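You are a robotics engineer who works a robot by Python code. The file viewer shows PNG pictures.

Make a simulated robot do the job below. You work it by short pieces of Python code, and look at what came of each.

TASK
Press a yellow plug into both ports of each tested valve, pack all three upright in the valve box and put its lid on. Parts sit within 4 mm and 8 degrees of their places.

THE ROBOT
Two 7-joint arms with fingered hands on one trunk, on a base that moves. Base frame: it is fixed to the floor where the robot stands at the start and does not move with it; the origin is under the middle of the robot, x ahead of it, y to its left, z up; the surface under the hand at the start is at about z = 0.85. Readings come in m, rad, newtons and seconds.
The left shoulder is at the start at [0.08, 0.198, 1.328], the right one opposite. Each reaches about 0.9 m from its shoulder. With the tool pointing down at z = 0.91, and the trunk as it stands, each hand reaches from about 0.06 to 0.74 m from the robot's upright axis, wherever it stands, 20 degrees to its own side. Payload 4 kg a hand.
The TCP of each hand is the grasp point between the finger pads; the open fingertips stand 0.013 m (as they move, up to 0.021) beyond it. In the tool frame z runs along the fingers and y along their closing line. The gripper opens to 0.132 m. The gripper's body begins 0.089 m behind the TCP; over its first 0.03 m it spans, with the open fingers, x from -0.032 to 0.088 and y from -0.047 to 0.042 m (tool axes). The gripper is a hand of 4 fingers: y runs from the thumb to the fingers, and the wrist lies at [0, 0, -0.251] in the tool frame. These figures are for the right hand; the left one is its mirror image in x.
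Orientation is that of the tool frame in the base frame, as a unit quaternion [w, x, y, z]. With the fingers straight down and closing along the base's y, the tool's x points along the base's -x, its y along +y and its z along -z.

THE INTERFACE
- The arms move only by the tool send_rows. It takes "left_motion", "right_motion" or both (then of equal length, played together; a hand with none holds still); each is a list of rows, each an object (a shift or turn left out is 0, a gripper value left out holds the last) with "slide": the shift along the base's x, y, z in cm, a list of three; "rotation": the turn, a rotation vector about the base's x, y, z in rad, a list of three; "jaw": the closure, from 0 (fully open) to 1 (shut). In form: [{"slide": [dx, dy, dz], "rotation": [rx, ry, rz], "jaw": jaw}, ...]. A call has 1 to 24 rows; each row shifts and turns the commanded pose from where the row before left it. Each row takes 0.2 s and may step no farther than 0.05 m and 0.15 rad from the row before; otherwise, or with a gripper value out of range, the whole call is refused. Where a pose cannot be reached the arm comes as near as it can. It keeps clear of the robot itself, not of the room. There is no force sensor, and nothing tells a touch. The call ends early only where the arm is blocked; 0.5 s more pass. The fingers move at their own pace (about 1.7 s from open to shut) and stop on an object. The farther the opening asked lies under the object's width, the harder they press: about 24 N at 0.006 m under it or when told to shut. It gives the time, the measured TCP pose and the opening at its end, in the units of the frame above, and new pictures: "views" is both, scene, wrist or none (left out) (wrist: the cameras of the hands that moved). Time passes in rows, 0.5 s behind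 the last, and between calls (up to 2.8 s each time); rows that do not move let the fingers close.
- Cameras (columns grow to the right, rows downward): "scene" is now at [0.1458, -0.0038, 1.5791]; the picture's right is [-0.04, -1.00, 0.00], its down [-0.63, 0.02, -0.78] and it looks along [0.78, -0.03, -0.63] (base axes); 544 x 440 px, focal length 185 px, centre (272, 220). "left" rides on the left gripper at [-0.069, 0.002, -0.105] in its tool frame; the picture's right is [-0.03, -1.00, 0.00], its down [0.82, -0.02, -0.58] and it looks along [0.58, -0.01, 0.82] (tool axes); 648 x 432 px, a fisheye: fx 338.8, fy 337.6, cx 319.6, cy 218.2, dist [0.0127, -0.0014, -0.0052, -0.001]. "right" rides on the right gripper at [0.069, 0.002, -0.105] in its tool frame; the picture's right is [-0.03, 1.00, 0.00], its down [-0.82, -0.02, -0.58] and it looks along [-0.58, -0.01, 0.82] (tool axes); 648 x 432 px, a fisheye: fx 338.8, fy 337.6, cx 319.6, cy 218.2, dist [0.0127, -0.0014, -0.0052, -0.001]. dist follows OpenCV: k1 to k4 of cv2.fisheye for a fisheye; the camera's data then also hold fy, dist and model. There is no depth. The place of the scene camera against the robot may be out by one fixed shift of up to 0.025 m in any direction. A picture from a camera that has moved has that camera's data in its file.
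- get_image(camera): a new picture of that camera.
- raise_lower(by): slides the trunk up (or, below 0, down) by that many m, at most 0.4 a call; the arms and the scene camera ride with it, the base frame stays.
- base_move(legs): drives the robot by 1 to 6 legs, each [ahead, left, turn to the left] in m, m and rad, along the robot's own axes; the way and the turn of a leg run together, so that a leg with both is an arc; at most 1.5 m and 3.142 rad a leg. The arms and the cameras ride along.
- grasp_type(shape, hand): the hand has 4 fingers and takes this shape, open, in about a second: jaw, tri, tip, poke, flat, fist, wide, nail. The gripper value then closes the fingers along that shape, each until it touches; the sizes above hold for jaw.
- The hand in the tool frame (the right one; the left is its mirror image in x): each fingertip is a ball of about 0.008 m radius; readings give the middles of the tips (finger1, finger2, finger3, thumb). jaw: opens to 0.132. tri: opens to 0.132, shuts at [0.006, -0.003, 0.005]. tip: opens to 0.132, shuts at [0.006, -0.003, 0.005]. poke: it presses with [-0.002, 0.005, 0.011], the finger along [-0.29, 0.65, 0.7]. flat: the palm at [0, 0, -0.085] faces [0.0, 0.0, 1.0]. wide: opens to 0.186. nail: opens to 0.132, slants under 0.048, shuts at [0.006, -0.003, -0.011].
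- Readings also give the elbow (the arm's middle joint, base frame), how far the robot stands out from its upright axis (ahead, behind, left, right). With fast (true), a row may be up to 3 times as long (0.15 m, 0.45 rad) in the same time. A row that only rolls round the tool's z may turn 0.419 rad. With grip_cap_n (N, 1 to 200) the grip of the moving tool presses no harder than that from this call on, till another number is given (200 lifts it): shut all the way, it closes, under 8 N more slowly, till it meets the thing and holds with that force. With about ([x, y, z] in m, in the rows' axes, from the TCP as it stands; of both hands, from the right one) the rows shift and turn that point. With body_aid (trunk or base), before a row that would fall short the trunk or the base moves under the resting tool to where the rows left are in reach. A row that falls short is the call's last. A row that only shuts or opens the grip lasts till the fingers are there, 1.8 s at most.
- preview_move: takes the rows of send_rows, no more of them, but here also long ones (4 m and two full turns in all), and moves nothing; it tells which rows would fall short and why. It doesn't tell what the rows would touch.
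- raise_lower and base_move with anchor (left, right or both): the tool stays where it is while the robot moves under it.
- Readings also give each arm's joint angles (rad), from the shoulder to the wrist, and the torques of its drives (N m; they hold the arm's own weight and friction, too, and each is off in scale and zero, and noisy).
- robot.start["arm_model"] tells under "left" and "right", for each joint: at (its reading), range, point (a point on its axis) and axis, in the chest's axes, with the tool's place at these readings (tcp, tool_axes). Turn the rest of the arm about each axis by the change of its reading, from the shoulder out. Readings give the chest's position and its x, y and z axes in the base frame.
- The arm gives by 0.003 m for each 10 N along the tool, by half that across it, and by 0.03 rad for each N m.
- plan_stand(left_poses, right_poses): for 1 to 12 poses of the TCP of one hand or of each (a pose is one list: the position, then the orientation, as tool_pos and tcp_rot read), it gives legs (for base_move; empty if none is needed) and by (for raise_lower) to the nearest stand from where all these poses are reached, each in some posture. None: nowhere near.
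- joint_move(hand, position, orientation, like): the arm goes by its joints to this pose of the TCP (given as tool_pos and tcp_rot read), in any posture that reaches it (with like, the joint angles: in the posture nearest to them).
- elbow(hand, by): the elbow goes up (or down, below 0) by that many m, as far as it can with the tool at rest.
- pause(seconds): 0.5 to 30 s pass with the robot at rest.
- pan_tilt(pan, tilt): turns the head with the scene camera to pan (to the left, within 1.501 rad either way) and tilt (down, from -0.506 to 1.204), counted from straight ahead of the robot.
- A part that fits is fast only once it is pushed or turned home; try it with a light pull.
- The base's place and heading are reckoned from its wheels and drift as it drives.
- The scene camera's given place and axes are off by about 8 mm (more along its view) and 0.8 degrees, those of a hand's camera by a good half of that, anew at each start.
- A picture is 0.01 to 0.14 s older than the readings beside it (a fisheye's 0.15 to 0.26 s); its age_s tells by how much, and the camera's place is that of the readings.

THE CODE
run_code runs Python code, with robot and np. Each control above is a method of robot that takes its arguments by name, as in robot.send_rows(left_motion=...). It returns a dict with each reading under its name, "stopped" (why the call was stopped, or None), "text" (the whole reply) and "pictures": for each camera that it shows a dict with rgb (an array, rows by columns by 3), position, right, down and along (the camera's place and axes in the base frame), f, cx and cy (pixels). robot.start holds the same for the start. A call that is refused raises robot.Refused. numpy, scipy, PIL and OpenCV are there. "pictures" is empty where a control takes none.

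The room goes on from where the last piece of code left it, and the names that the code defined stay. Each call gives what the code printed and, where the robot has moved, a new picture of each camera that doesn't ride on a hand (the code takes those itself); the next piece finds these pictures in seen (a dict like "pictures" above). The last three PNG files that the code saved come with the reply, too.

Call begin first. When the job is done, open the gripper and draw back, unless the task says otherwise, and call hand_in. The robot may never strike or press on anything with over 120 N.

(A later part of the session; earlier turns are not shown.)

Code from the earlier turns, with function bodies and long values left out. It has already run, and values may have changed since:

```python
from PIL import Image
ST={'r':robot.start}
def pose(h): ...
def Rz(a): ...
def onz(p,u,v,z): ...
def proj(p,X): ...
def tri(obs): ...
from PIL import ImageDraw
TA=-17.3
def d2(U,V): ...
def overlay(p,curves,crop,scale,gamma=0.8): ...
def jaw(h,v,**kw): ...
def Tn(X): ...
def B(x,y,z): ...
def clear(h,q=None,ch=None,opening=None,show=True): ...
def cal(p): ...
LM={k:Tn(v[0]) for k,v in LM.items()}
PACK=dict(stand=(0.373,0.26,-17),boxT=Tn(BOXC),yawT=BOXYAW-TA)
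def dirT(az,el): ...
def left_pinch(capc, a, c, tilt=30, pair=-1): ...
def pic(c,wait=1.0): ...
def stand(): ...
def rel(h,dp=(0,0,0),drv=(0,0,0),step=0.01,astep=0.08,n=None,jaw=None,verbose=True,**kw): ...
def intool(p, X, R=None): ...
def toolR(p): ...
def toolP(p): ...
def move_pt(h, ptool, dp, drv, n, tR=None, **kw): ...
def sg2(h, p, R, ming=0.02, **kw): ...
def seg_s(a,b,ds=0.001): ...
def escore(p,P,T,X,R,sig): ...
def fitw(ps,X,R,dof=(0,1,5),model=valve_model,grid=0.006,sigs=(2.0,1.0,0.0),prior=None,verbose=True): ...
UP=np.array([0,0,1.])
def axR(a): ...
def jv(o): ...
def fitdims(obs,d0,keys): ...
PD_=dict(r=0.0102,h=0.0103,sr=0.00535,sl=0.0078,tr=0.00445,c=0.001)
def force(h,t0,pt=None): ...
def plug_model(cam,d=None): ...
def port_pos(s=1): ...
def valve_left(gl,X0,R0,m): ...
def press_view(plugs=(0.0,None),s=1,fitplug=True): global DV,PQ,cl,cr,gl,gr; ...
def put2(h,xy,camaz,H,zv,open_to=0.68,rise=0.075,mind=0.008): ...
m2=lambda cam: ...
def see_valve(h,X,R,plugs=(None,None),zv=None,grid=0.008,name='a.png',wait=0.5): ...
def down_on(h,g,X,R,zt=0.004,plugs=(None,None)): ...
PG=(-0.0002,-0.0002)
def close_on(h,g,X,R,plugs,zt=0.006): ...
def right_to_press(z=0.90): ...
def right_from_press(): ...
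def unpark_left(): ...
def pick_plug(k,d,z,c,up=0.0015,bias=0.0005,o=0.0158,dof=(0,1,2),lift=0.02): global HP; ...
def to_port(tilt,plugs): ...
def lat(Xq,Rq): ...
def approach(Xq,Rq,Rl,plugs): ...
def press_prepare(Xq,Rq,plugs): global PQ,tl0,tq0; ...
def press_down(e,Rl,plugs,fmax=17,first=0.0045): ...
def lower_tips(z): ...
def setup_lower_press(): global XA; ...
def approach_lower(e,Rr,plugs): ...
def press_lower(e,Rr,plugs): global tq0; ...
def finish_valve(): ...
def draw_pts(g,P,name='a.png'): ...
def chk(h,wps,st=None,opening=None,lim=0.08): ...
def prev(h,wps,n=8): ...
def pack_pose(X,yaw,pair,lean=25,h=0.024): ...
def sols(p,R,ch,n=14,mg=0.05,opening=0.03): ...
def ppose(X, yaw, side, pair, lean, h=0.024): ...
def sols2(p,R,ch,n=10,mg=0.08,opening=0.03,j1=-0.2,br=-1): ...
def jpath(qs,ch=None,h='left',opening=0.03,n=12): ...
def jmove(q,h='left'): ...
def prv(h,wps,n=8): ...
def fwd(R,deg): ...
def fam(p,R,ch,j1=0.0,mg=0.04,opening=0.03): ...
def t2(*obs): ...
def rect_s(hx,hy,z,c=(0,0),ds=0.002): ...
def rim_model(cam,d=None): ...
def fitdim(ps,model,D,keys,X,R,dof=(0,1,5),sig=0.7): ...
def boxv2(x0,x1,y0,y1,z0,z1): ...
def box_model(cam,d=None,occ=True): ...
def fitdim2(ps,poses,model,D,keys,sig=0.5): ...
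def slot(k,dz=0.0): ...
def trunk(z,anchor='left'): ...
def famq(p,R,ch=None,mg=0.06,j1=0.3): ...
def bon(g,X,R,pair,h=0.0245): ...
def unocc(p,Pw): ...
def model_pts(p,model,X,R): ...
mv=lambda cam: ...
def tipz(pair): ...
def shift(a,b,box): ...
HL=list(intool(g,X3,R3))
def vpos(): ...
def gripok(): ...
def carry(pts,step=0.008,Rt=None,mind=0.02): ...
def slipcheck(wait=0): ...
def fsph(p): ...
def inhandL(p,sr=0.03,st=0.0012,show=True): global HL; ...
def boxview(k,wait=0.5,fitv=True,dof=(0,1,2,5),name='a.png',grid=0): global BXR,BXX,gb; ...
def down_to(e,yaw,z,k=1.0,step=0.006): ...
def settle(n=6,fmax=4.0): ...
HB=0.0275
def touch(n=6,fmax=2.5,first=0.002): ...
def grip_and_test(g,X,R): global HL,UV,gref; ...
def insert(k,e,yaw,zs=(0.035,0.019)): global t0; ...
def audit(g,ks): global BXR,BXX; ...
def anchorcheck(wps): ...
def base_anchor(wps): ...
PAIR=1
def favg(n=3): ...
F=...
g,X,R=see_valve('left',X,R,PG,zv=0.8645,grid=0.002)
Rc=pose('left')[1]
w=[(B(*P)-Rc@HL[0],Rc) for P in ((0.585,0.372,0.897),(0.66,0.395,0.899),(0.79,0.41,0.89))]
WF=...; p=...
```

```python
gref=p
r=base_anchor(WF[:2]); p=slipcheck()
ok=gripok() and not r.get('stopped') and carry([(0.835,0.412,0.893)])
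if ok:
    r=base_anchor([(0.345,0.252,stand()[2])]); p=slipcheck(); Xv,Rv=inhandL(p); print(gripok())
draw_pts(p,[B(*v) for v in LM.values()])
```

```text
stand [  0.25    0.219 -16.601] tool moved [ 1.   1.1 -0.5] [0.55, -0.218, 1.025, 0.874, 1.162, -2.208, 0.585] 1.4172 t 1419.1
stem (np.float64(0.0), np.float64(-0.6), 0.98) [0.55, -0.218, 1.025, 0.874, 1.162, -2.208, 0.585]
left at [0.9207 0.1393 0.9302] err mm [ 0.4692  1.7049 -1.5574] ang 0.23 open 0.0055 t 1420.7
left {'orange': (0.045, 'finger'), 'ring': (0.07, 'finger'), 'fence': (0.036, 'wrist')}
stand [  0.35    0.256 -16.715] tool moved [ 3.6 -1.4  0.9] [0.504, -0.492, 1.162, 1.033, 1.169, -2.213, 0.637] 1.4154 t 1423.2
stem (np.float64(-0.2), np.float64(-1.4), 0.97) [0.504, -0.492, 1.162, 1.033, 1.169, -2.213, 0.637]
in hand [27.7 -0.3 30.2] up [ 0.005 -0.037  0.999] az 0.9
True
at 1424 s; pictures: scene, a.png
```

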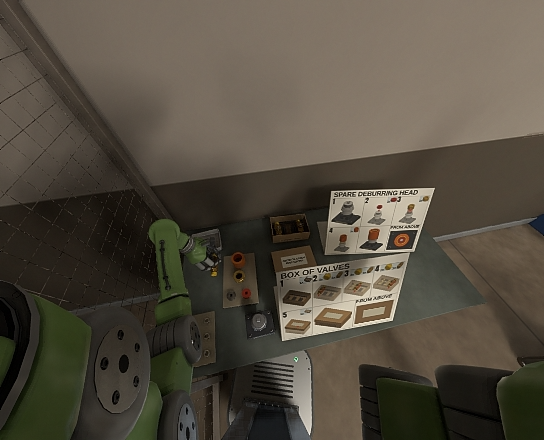

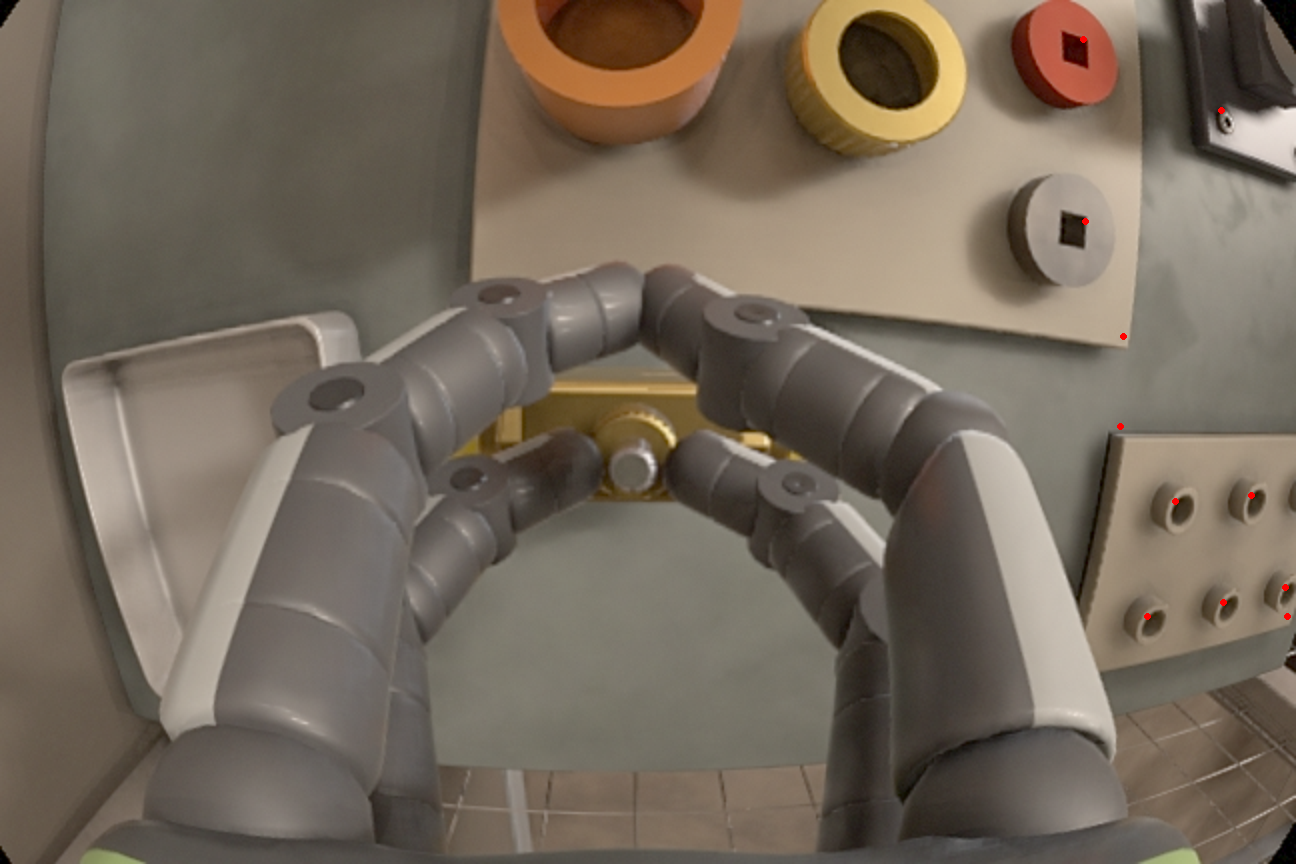

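```python
ok=carry([(0.86,0.405,0.917),(0.93,0.35,0.925),(0.962,0.24,0.92)],Rt=Rz(-3.6)@Rc); p=slipcheck()
if ok:
    trunk(1.345); s=Tn(slot(0)); Rr=pose('left')[1]
    w=[(B(0.966,0.19,0.937)-Rr@HL[0],Rr),(B(s[0],s[1],0.937)-Rr@HL[0],Rr),(B(s[0],s[1],0.863)-Rr@HL[0],Rr)]
    if prv('left',w):
        ok=carry([(0.966,0.19,0.937),(s[0],s[1],0.937)]); p=slipcheck()
        BXX,BXR=B(*PACK['boxT']),Rz(TA+PACK['yawT']); e,yaw,Rr=boxview(0,grid=0.007)
```

```text
left at [0.9398 0.1238 0.9548] err mm [-1.7242 -0.1373 -0.6529] ang 0.35 open 0.0055 t 1425.3
left {'orange': (0.054, 'finger'), 'fence': (0.045, 'wrist')}
left at [0.9934 0.0509 0.9622] err mm [ 0.9824  0.0028 -1.2529] ang 0.39 open 0.0055 t 1428.3
left {'orange': (0.066, 'finger')}
left at [ 0.9906 -0.0643  0.9601] err mm [-0.3095 -0.6471  1.6471] ang 0.44 open 0.0054 t 1431.8
left {'wall': (0.064, 'wrist')}
stem (np.float64(0.0), np.float64(-2.0), 0.95) [0.091, 0.122, 0.932, 0.621, 1.028, -1.974, 0.813]
chest 1.3549 tool moved [0.3 0.3 0.4] [0.091, 0.115, 1.028, 0.686, 1.159, -2.194, 0.997] 1433.8
left at [ 0.9796 -0.1147  0.9742] err mm [-0.4151 -1.8982 -1.1816] ang 0.11 open 0.0054 t 1435.5
left {'wall': (0.06, 'wrist')}
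left at [ 0.9405 -0.247   0.976 ] err mm [-1.3946  0.8137  0.6414] ang 0.0 open 0.0054 t 1439.6
left {'wall': (0.06, 'wrist')}
stem (np.float64(0.2), np.float64(-2.8), 0.96) [-0.237, 0.545, 0.73, 0.461, 0.944, -1.888, 1.096]
in hand [27.8 -0.1 30.9] up [-0.008 -0.049  0.999] az -2.7
score 0.497
box T [0.9686 0.05   0.8512] yaw -2.83 | valve-seat mm [ 0.  -1.5 70.9] yaw 0.1 up [-0.005 -0.05   0.999]
at 1440 s; pictures: scene, a.png
```

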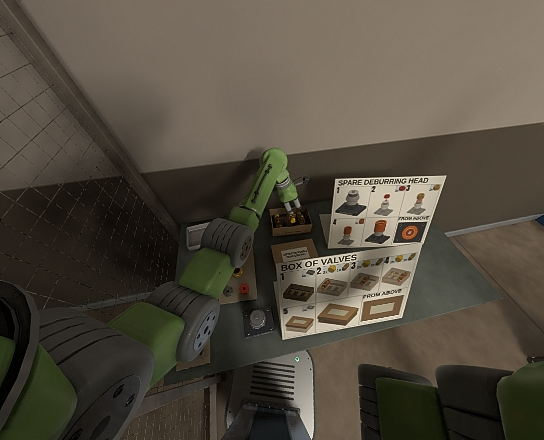

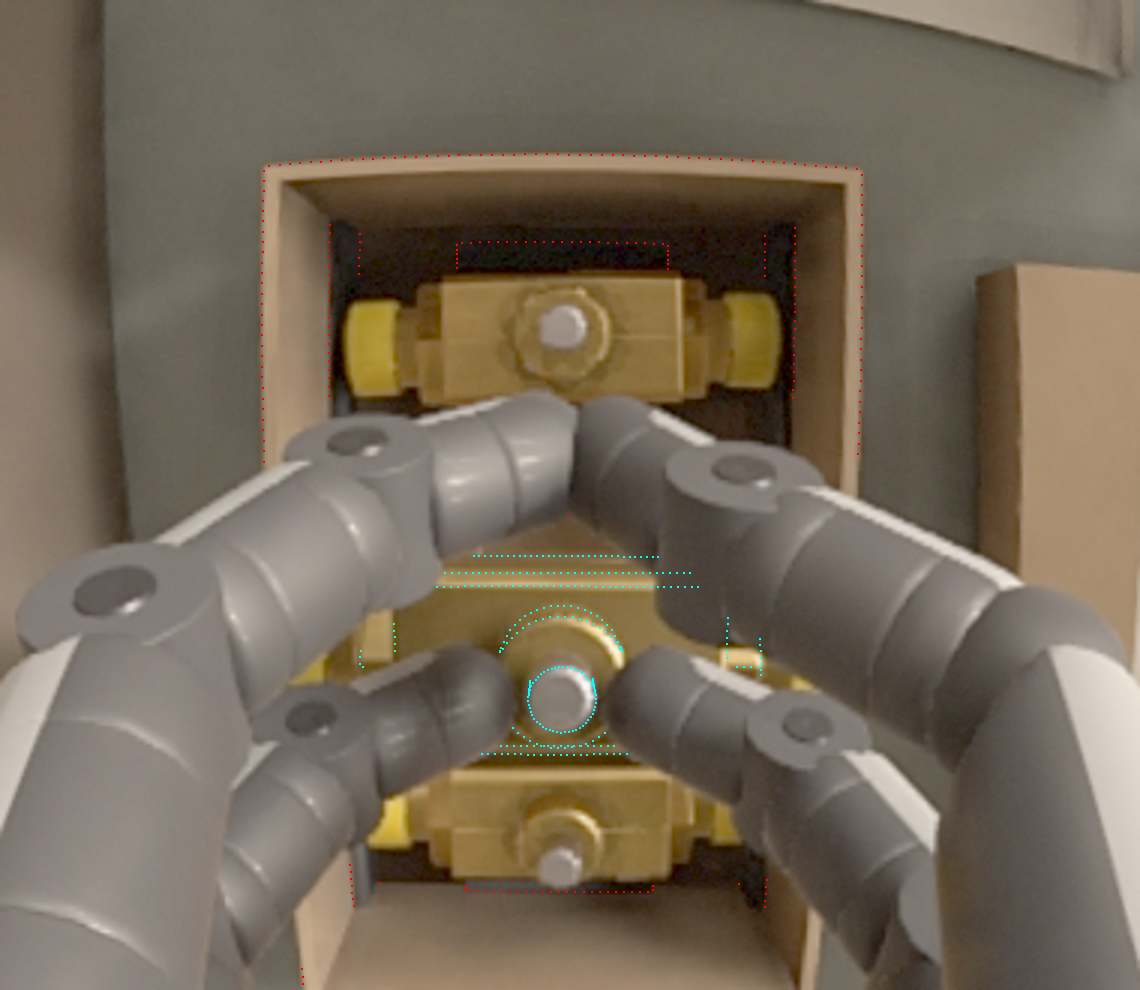

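```python
e,yaw,ok=insert(0,e,yaw,zs=(0.055,0.035,0.019)); print(ok,ST['r']['left_joint angles']); clear('left');
```

```text
in hand [27.8 -0.2 30.8] up [-0.007 -0.052  0.999] az -2.8
score 0.493
box T [0.9676 0.0515 0.8506] yaw -2.81 | valve-seat mm [ 0.   1.3 55.4] yaw 0.0 up [-0.005 -0.052  0.999]
in hand [27.8 -0.1 30.9] up [-0.012 -0.048  0.999] az -2.8
score 0.467
box T [0.9676 0.0506 0.8501] yaw -2.89 | valve-seat mm [-0.9 -0.8 34.9] yaw 0.1 up [-0.009 -0.049  0.999]
in hand [28.  -0.  30.9] up [-0.011 -0.054  0.998] az -2.7
score 0.459
box T [0.9677 0.0497 0.8509] yaw -2.88 | valve-seat mm [ 0.8  0.5 18.1] yaw 0.2 up [-0.008 -0.055  0.998]
in hand [28. -0. 31.] up [-0.011 -0.056  0.998] az -2.8
score 0.473
box T [0.9682 0.0499 0.8515] yaw -3.03 | valve-seat mm [ 0.5 -0.2 13.1] yaw 0.2 up [-0.008 -0.057  0.998]
F [ 0.4 -0.5 -0.2]
in hand [28.1 -0.  31. ] up [-0.009 -0.061  0.998] az -3.3
score 0.446
box T [0.9682 0.0508 0.8511] yaw -3.01 | valve-seat mm [-0.6 -0.2  8.5] yaw -0.3 up [-0.006 -0.061  0.998]
F [0.2 0.1 0. ]
in hand [27.9 -0.  30.8] up [-0.009 -0.061  0.998] az -3.3
score 0.454
box T [0.9679 0.0506 0.8509] yaw -2.92 | valve-seat mm [-0.1 -0.6  4.1] yaw -0.4 up [-0.006 -0.061  0.998]
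F [-0.5  1.1  0.7]
True [-0.236, 0.585, 0.552, 0.445, 0.864, -1.698, 0.948]
left {'sheet1': (0.074, 'mid'), 'wall': (0.059, 'wrist')}
at 1450 s; pictures: scene, a.png
```

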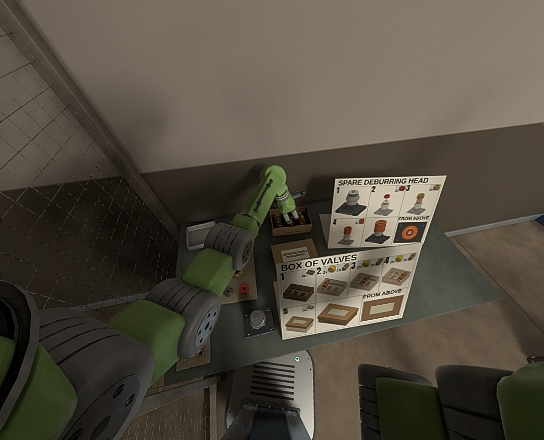

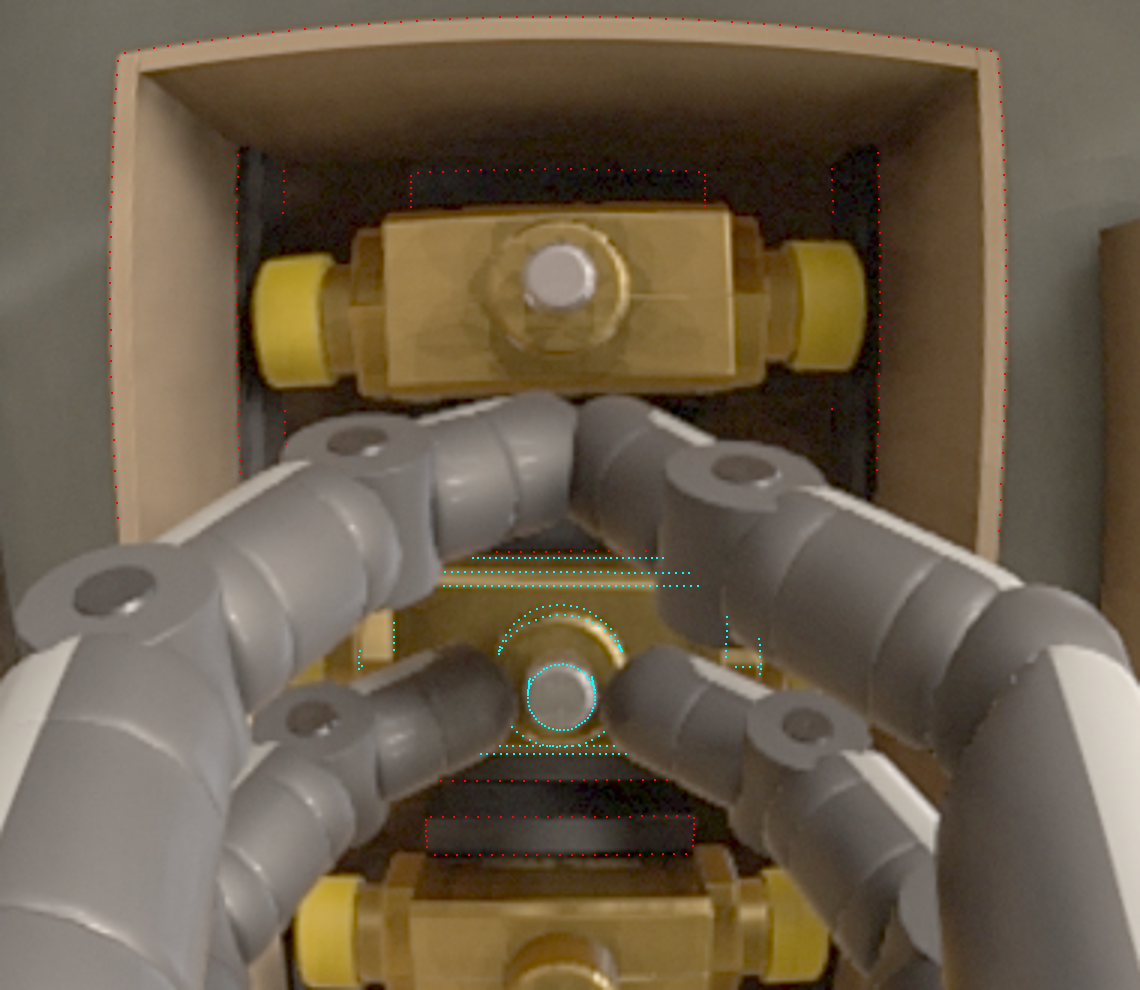

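```python
settle(fmax=3.0); e,yaw,Rr=boxview(0,name='b.png')
if abs(e[2])<0.003:
    jaw('left',jv(0.025)); rel('left',[0,0,0.014],step=0.003); print(ST['r']['left_fingertips']); rel('left',[0,0,0.035],step=0.008); jaw('left',jv(0.085))
    g=cal(pic('left',0.5)); Image.fromarray(overlay(g,[],(130,20,510,400),3,0.5)).save('a.png')
    FILLED=[1,0,-1]; VP3=audit(g,FILLED)
```

```text
[0.9678 0.0512 0.8691] [ 0.1 -0.5  0.4]
[0.9689 0.0521 0.8688] [-0.8  1.3  3.2]
in hand [27.2  0.3 30.3] up [-0.014 -0.047  0.999] az -4.1
score 0.437
box T [0.9679 0.0512 0.8511] yaw -2.83 | valve-seat mm [ 0.1 -0.2  2.3] yaw -1.2 up [-0.012 -0.047  0.999]
left jaw 0.8106060606060606 open 0.0235 [[-0.0186, 0.02, 0.0047], [0.0183, 0.0207, 0.0049], [0.0178, -0.0199, 0.0045], [-0.0182, -0.0197, 0.0067]]
left T [0.9666 0.038  0.9213] moved-cmd mm [ 0.2  0.5 -0.8] open 0.0235 t 1455.1
[[-0.0186, 0.02, 0.0047], [0.0183, 0.0207, 0.0049], [0.0178, -0.0199, 0.0045], [-0.0182, -0.0197, 0.0067]]
left T [0.9663 0.0373 0.9588] moved-cmd mm [-0.5 -0.6  2.5] open 0.0235 t 1456.5
left jaw 0.3560606060606061 open 0.0841 [[-0.0173, 0.0498, 0.0058], [0.0178, 0.0506, 0.0053], [0.0172, -0.0509, 0.0059], [-0.0182, -0.0501, 0.006]]
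score 0.441
box [0.9683 0.0503 0.8508] -3.02
1 off mm [-0.3 -1.6  2.5] rot deg [ 0.6 -0.4  0.8]
0 off mm [-0.5 -0.4  1.9] rot deg [ 0.4 -0.5 -1. ]
-1 off mm [-0.2 -0.8  2.2] rot deg [-0.  -0.6  1.7]
at 1458 s; pictures: scene, b.png, a.png
```

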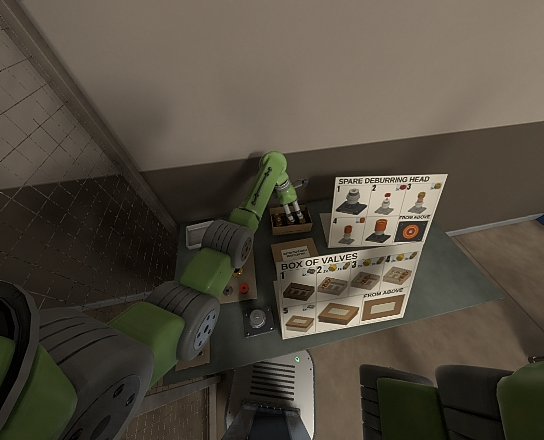

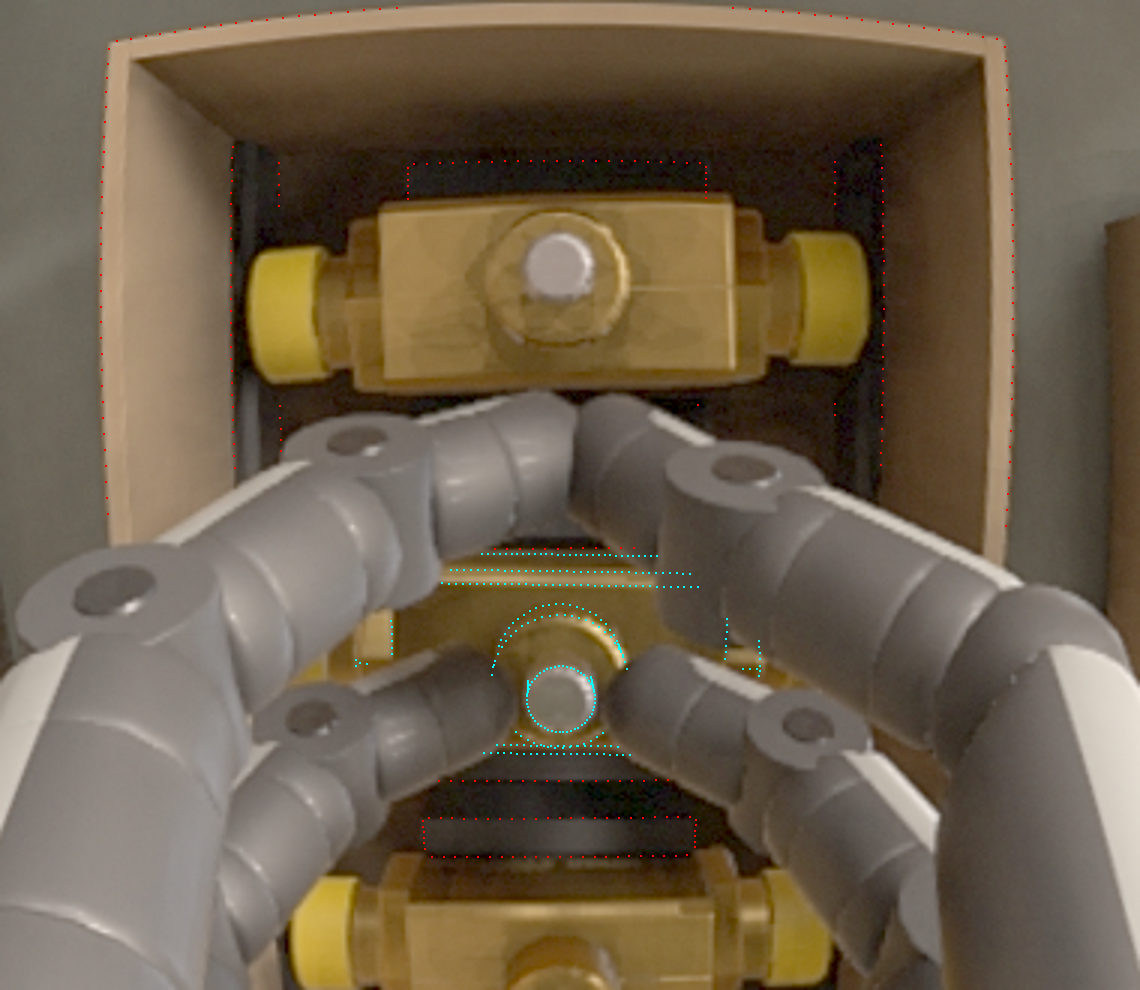

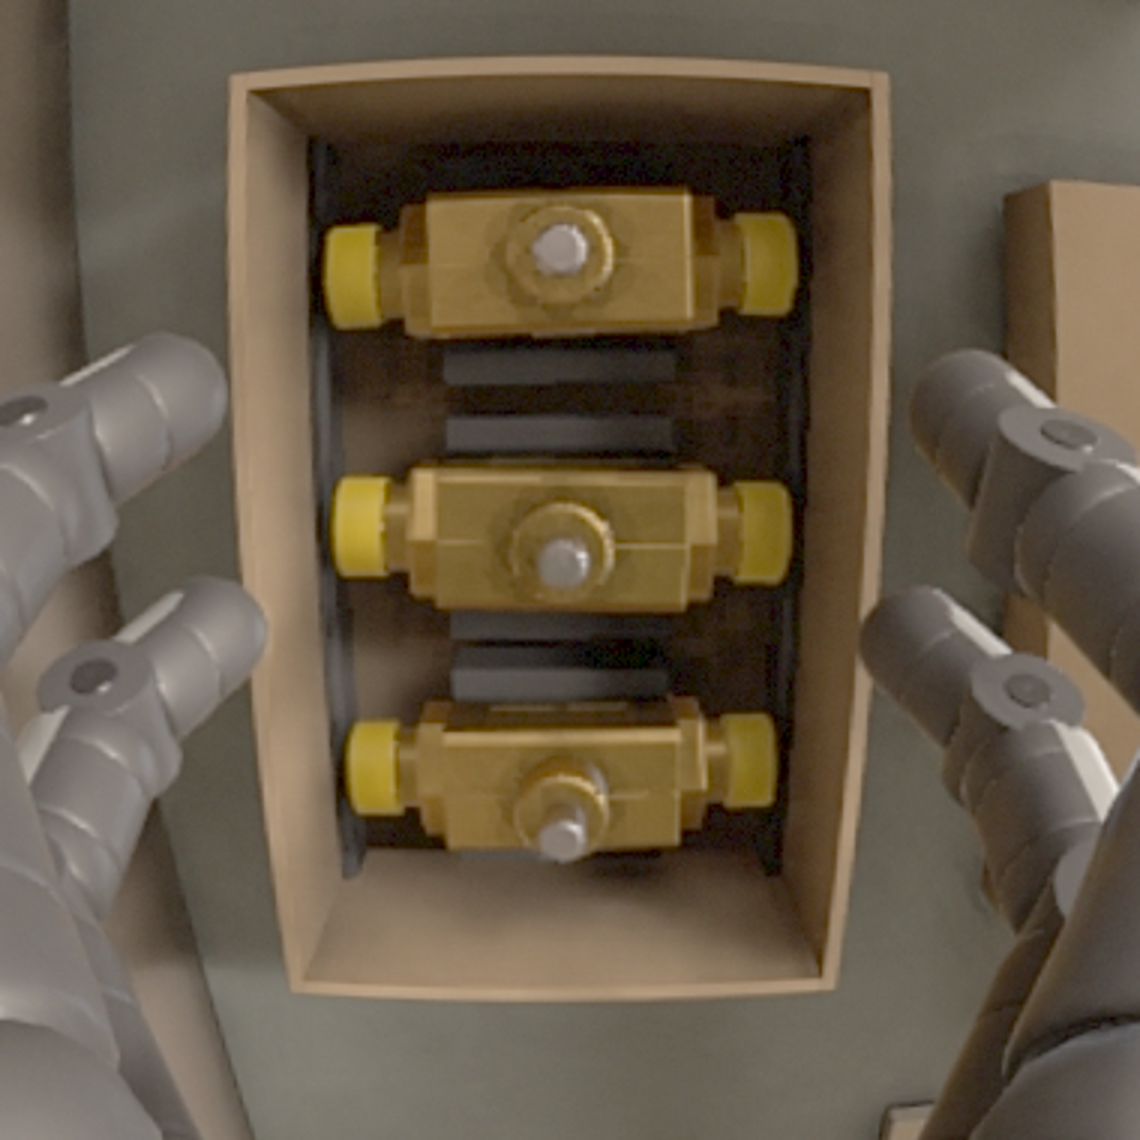

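```python
gV=g
for k,(X,R) in zip(FILLED,VP3):
    gaps=[]
    for s in (-1,1):
        Xp=X+R@[s*(0.037+PD_['h']/2),0,0]; Rp=R@axR(np.array([s,0,0.])); P,T=model_pts(gV,plug_model,Xp,Rp); ok_=((P@Rp.T+Xp-X)@R[:,0]*s>0.0365); P,T=P[ok_],T[ok_]
        sc=[(escore(gV,P,T,Xp+R[:,0]*s*d,Rp,0.0),d) for d in np.arange(-0.002,0.003,0.0001)]; gaps.append(round(max(sc)[1]*1000,1))
    print('slot',k,'plug gaps mm',gaps)
LEAN=14; RL=left_pinch(np.zeros(3),UP,dirT(-90,0),-LEAN,0)[1]
w=[(B(0.92,0.11,0.985),RL),(B(0.815,0.105,0.975),RL)]
chk('left',w+[(B(0.803,0.095,0.872),RL)],opening=0.132); print(prv('left',w+[(B(0.803,0.095,0.872),RL)]))
```

```text
slot 1 plug gaps mm [np.float64(-0.4), np.float64(-0.3)]
slot 0 plug gaps mm [np.float64(-0.2), np.float64(-0.1)]
slot -1 plug gaps mm [np.float64(-0.4), np.float64(-0.3)]
[0.92  0.11  0.985] [-0.22  0.17  1.1   0.62  0.99 -2.2   1.34] 0.0 {'sheet1': (0.075, 'mid'), 'wall': (0.045, 'finger')}
[0.815 0.105 0.975] [-0.35 -0.28  1.37  0.86  1.01 -2.25  1.51] 0.0 {'sheet1': (0.054, 'fore'), 'fence': (0.061, 'upper')}
[0.803 0.095 0.872] [-0.39 -0.26  1.1   0.91  0.82 -1.93  1.33] 0.0 {'sheet1': (0.046, 'fore'), 'fence': (0.06, 'upper'), 'table': (0.076, 'palm')}
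True
at 1458 s; pictures: scene
```

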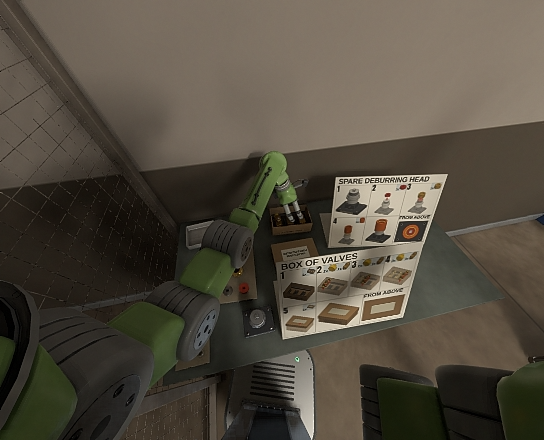

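```python
r=sg2('left',*w[0],step=0.02,mind=0.03); r=sg2('left',B(0.86,0.10,0.985),RL,step=0.02,mind=0.03); jaw('left',0.0)
LP_=[cal(pic('left',0.5))]
r=sg2('left',B(0.806,0.125,0.985),RL,step=0.015,mind=0.03); LP_.append(cal(pic('left',0.5))); print(ST['r']['left_joint angles'])
for g,nm in zip(LP_,('a.png','b.png')): Image.fromarray(overlay(g,[],(0,0,648,432),2,0.6)).save(nm)
```

```text
left at [ 0.9174 -0.1615  0.9823] err mm [ 0.0161  0.7184 -2.7   ] ang 0.4 open 0.0843 t 1460.4
left {}
left at [ 0.8574 -0.1549  0.9851] err mm [ 0.3216 -0.634   0.1   ] ang 0.42 open 0.0843 t 1462.1
left {'sheet1': (0.061, 'elbow')}
left jaw 0.0 open 0.1309 [[-0.0175, 0.0751, 0.0054], [0.0188, 0.0735, 0.006], [0.0181, -0.0735, 0.0052], [-0.0177, -0.0745, 0.005]]
left at [ 0.8117 -0.1142  0.9861] err mm [-1.0295  0.39    1.1   ] ang 0.52 open 0.1309 t 1465.4
left {'sheet1': (0.067, 'fore'), 'fence': (0.049, 'upper')}
[-0.328, -0.407, 1.487, 0.881, 1.03, -2.272, 1.506]
at 1466 s; pictures: scene, a.png, b.png
```

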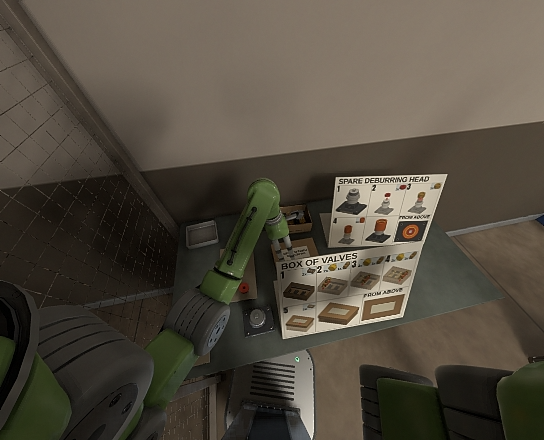

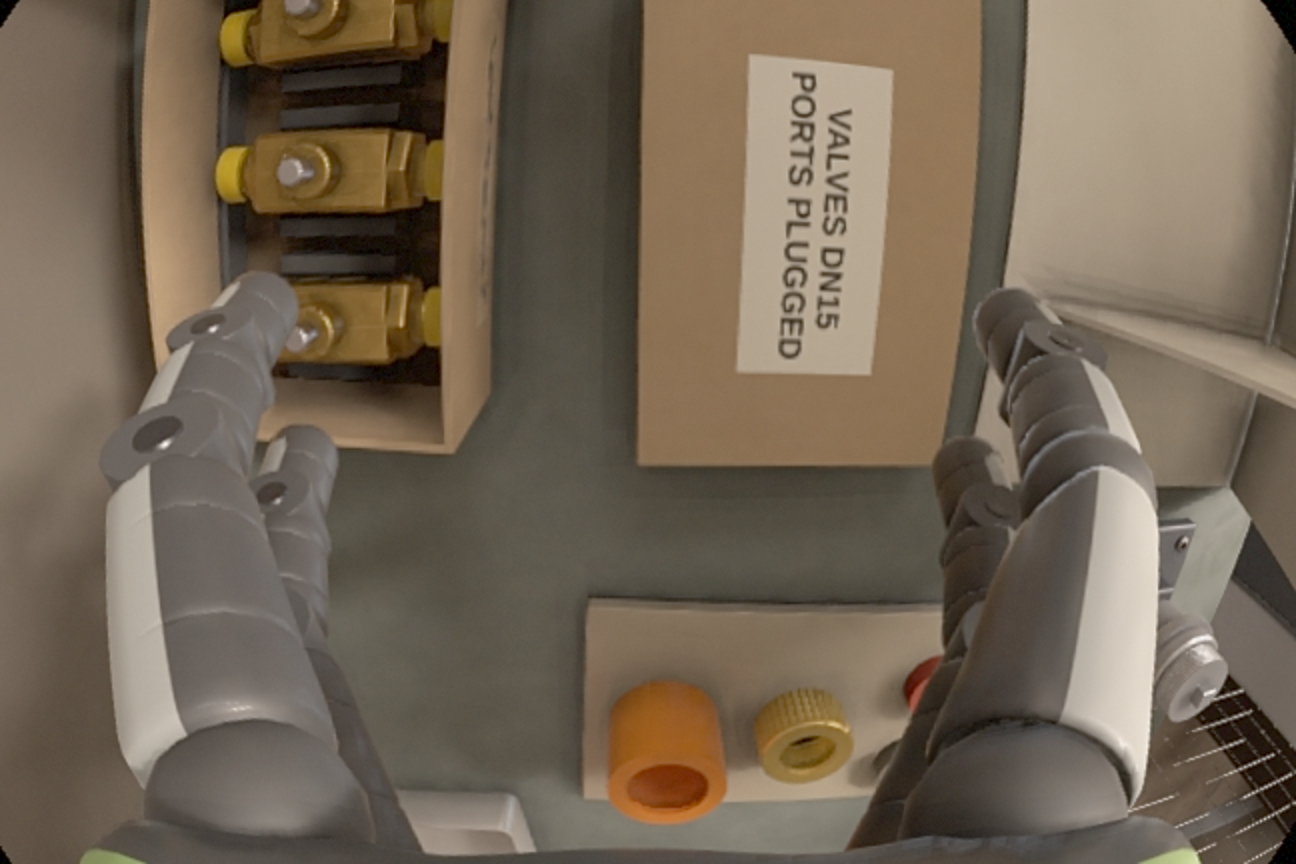

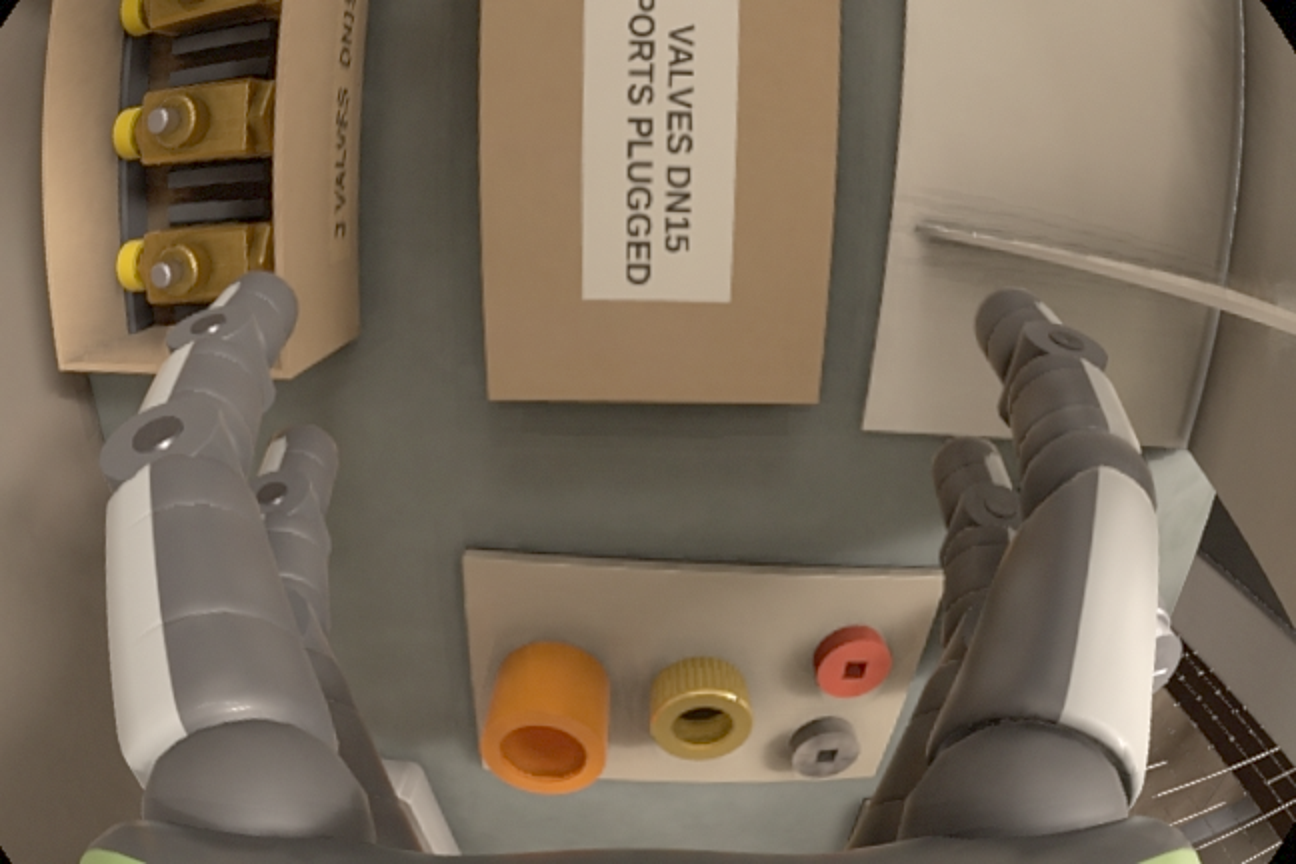

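```python
for nm,o in dict(far=((638,465),(489,401)),lab1=((737,373),(583,299)),lab2=((871,375),(730,302))).items():
    X,res=tri([(g,*d2(*uv)) for g,uv in zip(LP_,o)]); print(nm,Tn(X).round(4),res)
LD=dict(hx=0.0595,hy=0.0925,lx=0.0245,ly=0.051,H=0.025)
def lid_model(cam,d=None,occ=True):
    d=d or LD; S=[rect_s(d['hx'],d['hy'],0),rect_s(d['lx'],d['ly'],0)]
    for s in (-1,1):
        if cam[0]*s>d['hx']+0.01: S.append(seg_s([s*d['hx'],-d['hy'],-d['H']],[s*d['hx'],d['hy'],-d['H']],0.002))
        if cam[1]*s>d['hy']+0.01: S.append(seg_s([-d['hx'],s*d['hy'],-d['H']],[d['hx'],s*d['hy'],-d['H']],0.002))
    return np.vstack([s[0] for s in S]),np.vstack([s[1] for s in S]),[]
for g,uv in ((LP_[1],(489,401)),(LP_[1],(819,403)),(LP_[1],(583,299)),(LP_[1],(730,302)),(LP_[0],(750,54)),(LP_[0],(893,70))): print(Tn(onz(g,*d2(*uv),0.8765)).round(4))
LX,LR=B(0.802,0.0685,0.8765),Rz(TA)
ps=LP_+[gV]
LX,LR=fitw(ps,LX,LR,dof=(0,1,5),model=lid_model,grid=0.005,sigs=(2,1))
d_,LX,LR=fitdim(ps,lid_model,LD,('hx','hy','lx','ly','H'),LX,LR,dof=(0,1,2,5),sig=0.8); LD.update(d_)
print({k:round(float(v)*1000,1) for k,v in LD.items()},Tn(LX).round(4),np.degrees(np.arctan2(LR[1,0],LR[0,0]))-TA)
def showm(g,items,name,crop=(0,0,648,432),sc=2,gamma=0.6):
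    im=Image.fromarray(overlay(g,[],crop,sc,gamma)); dr=ImageDraw.Draw(im)
    for X,R,m,col in items:
        P,T=model_pts(g,m,X,R)
        for q in (proj(g,P@R.T+X)+0.5-crop[:2])*sc: dr.rectangle([q[0]-.5,q[1]-.5,q[0]+.5,q[1]+.5],fill=col)
    im.save(name)
showm(LP_[0],[(LX,LR,lid_model,'red')],'a.png'); showm(gV,[(LX,LR,lid_model,'red')],'b.png')
```

```text
far [0.8577 0.1605 0.8744] [array([-0.1,  0.3]), array([ 0.1, -0.3])]
lab1 [0.8235 0.1235 0.8759] [array([ 0.2, -0.3]), array([-0.2,  0.3])]
lab2 [0.7733 0.1234 0.8745] [array([-0.1,  0.1]), array([ 0.1, -0.1])]
[0.8573 0.1601 0.8765]
[0.7389 0.1586 0.8765]
[0.8233 0.1232 0.8765]
[0.7736 0.1231 0.8765]
[0.8243 0.0139 0.8765]
[0.7748 0.0137 0.8765]
score 0.394
score 0.509
{'hx': 59.7, 'hy': 92.0, 'lx': 25.2, 'ly': 55.3, 'H': 25.9} [0.799  0.0681 0.8742] 0.3254256651186793
at 1466 s; pictures: a.png, b.png
```

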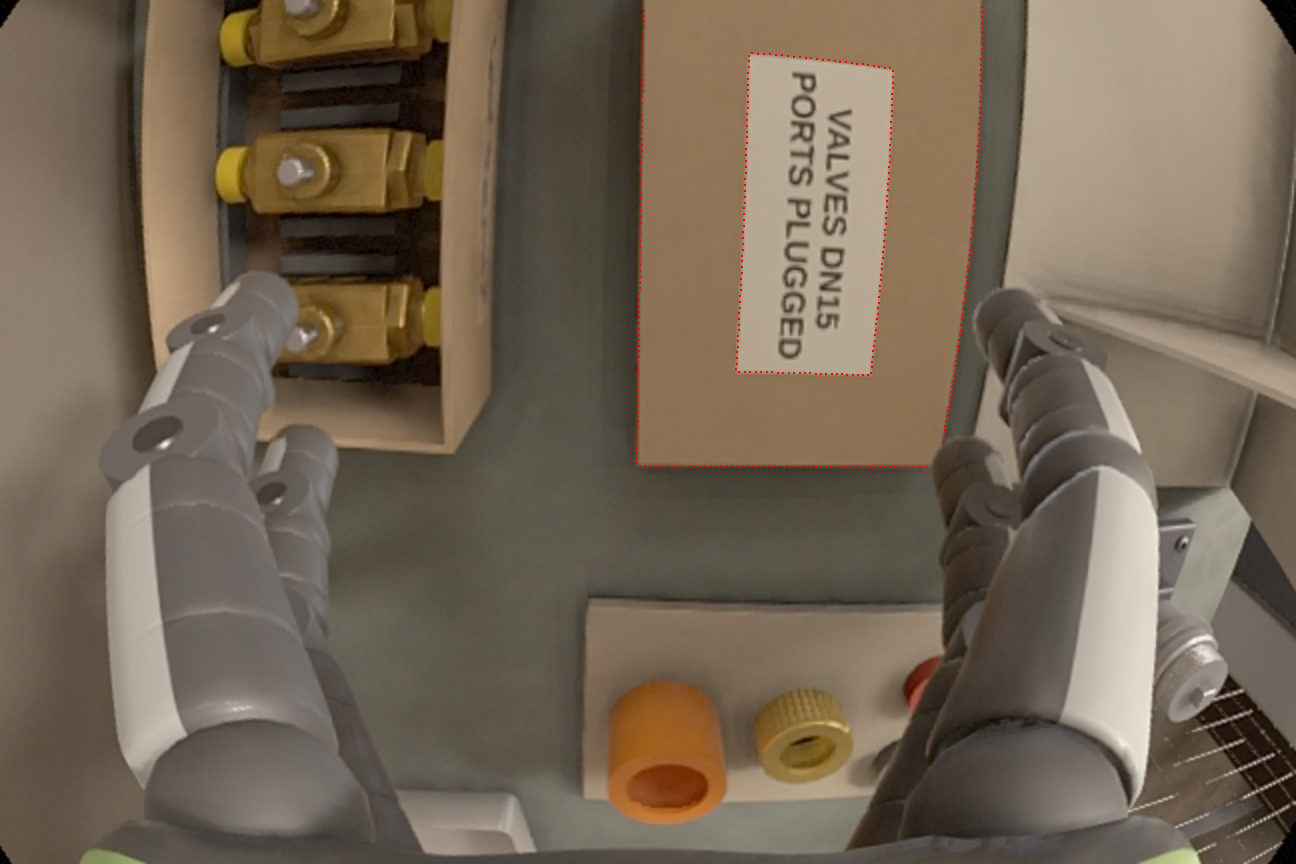

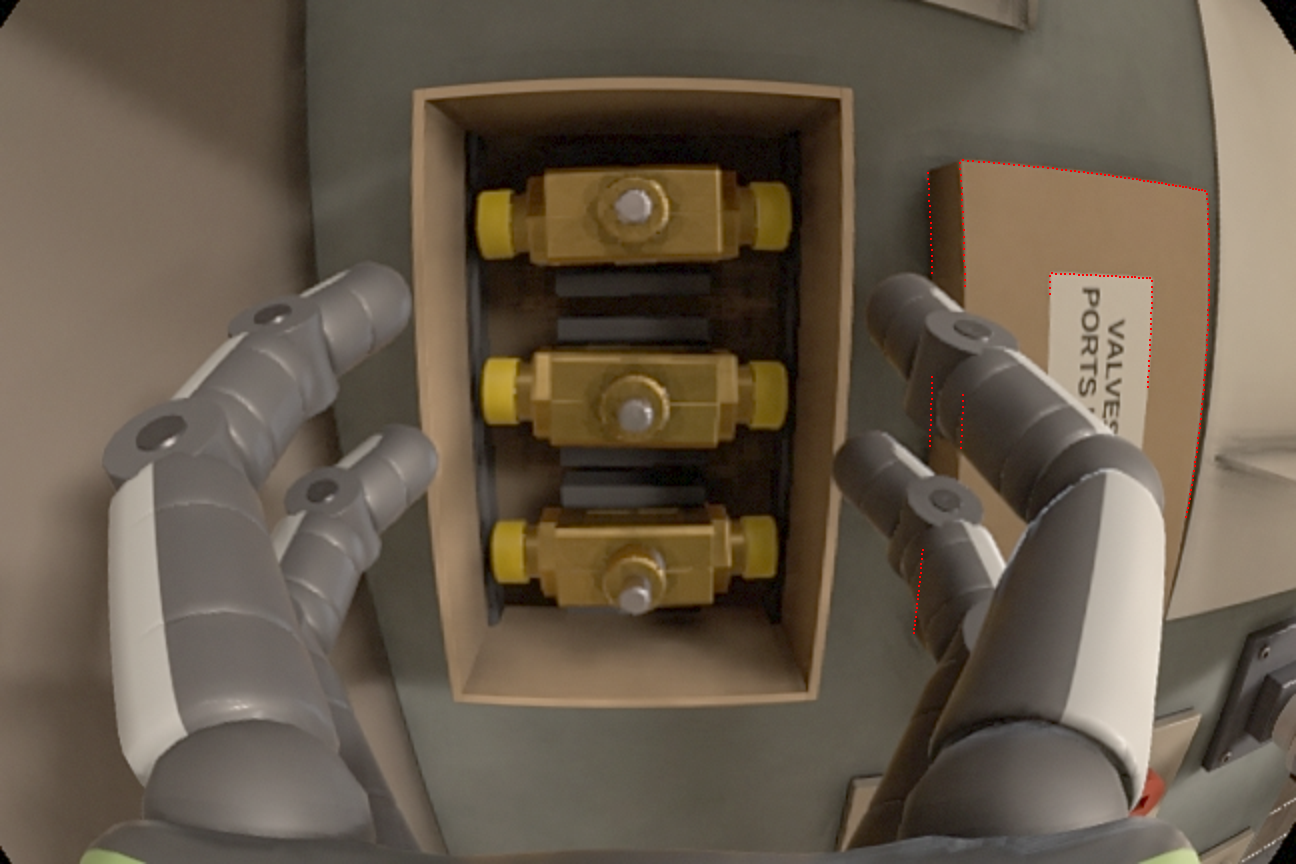

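```python
def see_lid(X,R,wait=0.5,dof=(0,1,2,5),name='a.png',grid=0.003):
    g=cal(pic('left',wait)); z0=X[2]
    X,R=fitw([g],X,R,dof=dof,model=lid_model,grid=grid,sigs=(1.0,0.5,0.0),prior=lambda X,R:0.001*((X[2]-z0)/0.002)**2)
    print('lid T',Tn(X).round(4),'yaw',(np.degrees(np.arctan2(R[1,0],R[0,0]))-TA).round(2),'in tool',(intool(g,X)*1000).round(1)); showm(g,[(X,R,lid_model,'red')],name); return g,X,R
def lid_err(g,X,R,dy,dz=-0.0085):
    tip=toolP(g)+toolR(g)@[0,0,0.005]; d=X+R@[0,dy,dz]-tip
    y=toolR(g)[:,1]; ax=R[:,0]*np.sign(R[:,0]@y); dyaw=np.arctan2(np.cross(y,ax)[2],y@ax)
    print('target-tip mm (T)',(Rz(-TA)@d*1000).round(1),'yaw err',np.degrees(dyaw).round(2),'closing tilt',np.degrees(np.arcsin(y[2])).round(2)); return d,dyaw
DY=0.02
r=sg2('left',*left_pinch(LX+LR@[0,DY,0.03],UP,dirT(-90+0.3,0),-LEAN,0),step=0.012,mind=0.025)
g,LX,LR=see_lid(LX,LR); d,dy=lid_err(g,LX,LR,DY); print(ST['r']['left_joint angles'])
```

```text
left at [ 0.7955 -0.1478  0.9091] err mm [ 0.0098 -1.1762  0.0446] ang 0.35 open 0.1309 t 1467.9
left {'sheet1': (0.035, 'fore'), 'fence': (0.057, 'upper')}
score 0.593
lid T [0.7993 0.0687 0.8736] yaw 0.42 in tool [-10.6   0.1  39.3]
target-tip mm (T) [ -0.2   1.5 -39.3] yaw err 0.5 closing tilt -0.14
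[-0.41, -0.3, 1.253, 0.862, 0.867, -2.032, 1.412]
at 1468 s; pictures: scene, a.png
```

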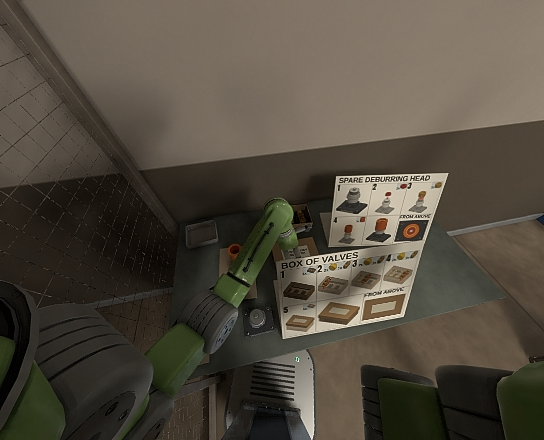

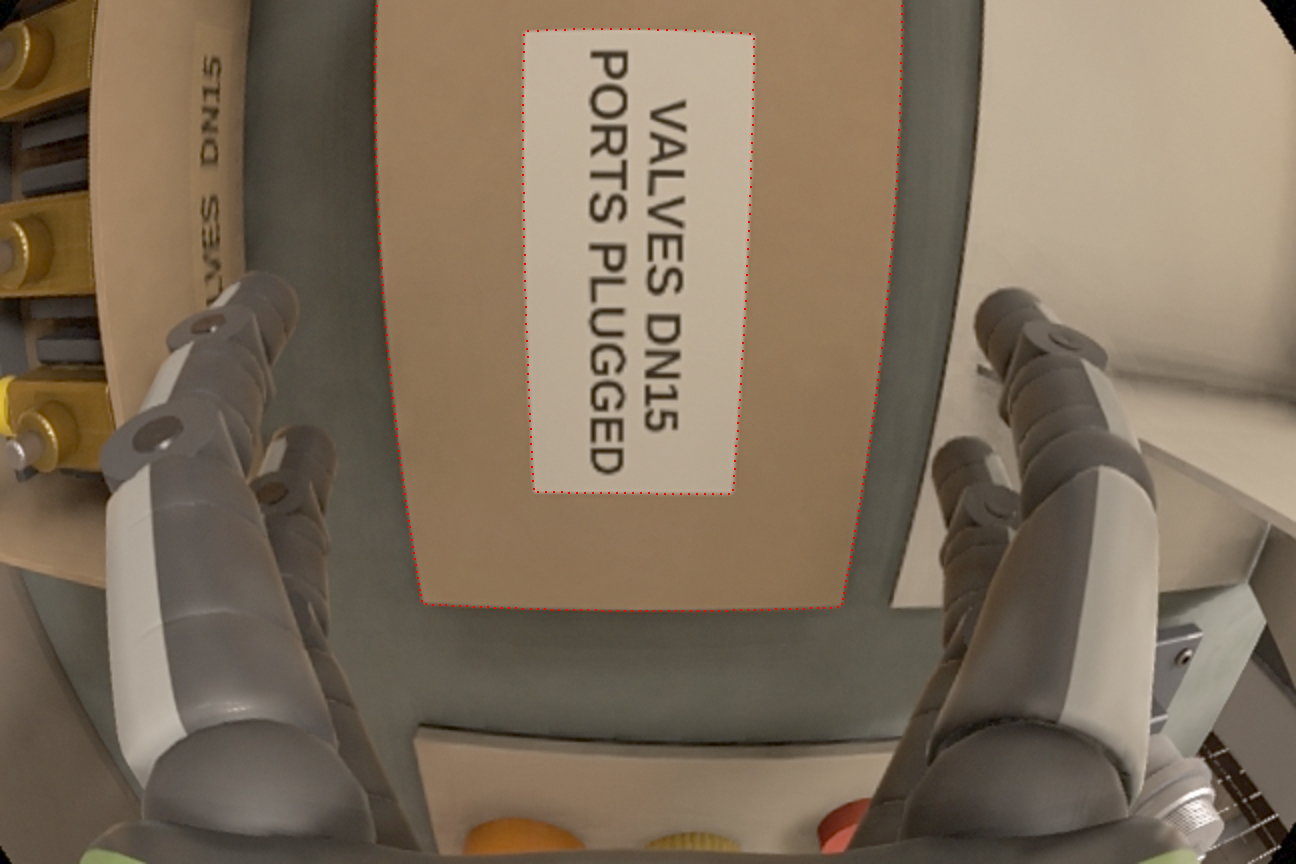

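```python
DY=0.03; d,dy=lid_err(g,LX,LR,DY); p_,R_=pose('left'); chk('left',[(p_+d,R_)],opening=0.132)
t0=np.array(ST['r']['left_joint torques'])
move_pt('left',[0,0,0.005],d+[0,0,0.018],[0,0,dy],4); g,LX,LR=see_lid(LX,LR); d,dy=lid_err(g,LX,LR,DY); clear('left')
t0=np.array(ST['r']['left_joint torques'])
if abs((Rz(-TA)@d)[0])<0.003:
    move_pt('left',[0,0,0.005],d+[0,0,0.001],[0,0,dy],6); print(force('left',t0)); g,LX,LR=see_lid(LX,LR); d,dy=lid_err(g,LX,LR,DY); clear('left')
```

```text
target-tip mm (T) [ -0.2  11.5 -39.3] yaw err 0.5 closing tilt -0.14
[0.799 0.1   0.87 ] [-0.39 -0.3   1.15  0.87  0.81 -1.92  1.32] 0.0 {'sheet1': (0.038, 'fore'), 'fence': (0.058, 'upper'), 'table': (0.074, 'palm')}
score 0.578
lid T [0.7991 0.069  0.874 ] yaw 0.37 in tool [-26.8  -1.2  21.4]
target-tip mm (T) [ -1.2   0.  -18. ] yaw err -0.04 closing tilt -0.13
left {'sheet1': (0.044, 'fore'), 'fence': (0.055, 'upper')}
[-0.7  0.3  0.9]
score 0.57
lid T [0.7991 0.0687 0.8754] yaw 0.49 in tool [-30.8  -0.5   5.6]
target-tip mm (T) [-0.4 -0.1 -1.7] yaw err -0.07 closing tilt -0.23
left {'sheet1': (0.047, 'fore'), 'fence': (0.056, 'upper'), 'table': (0.079, 'palm')}
at 1472 s; pictures: scene, a.png
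```

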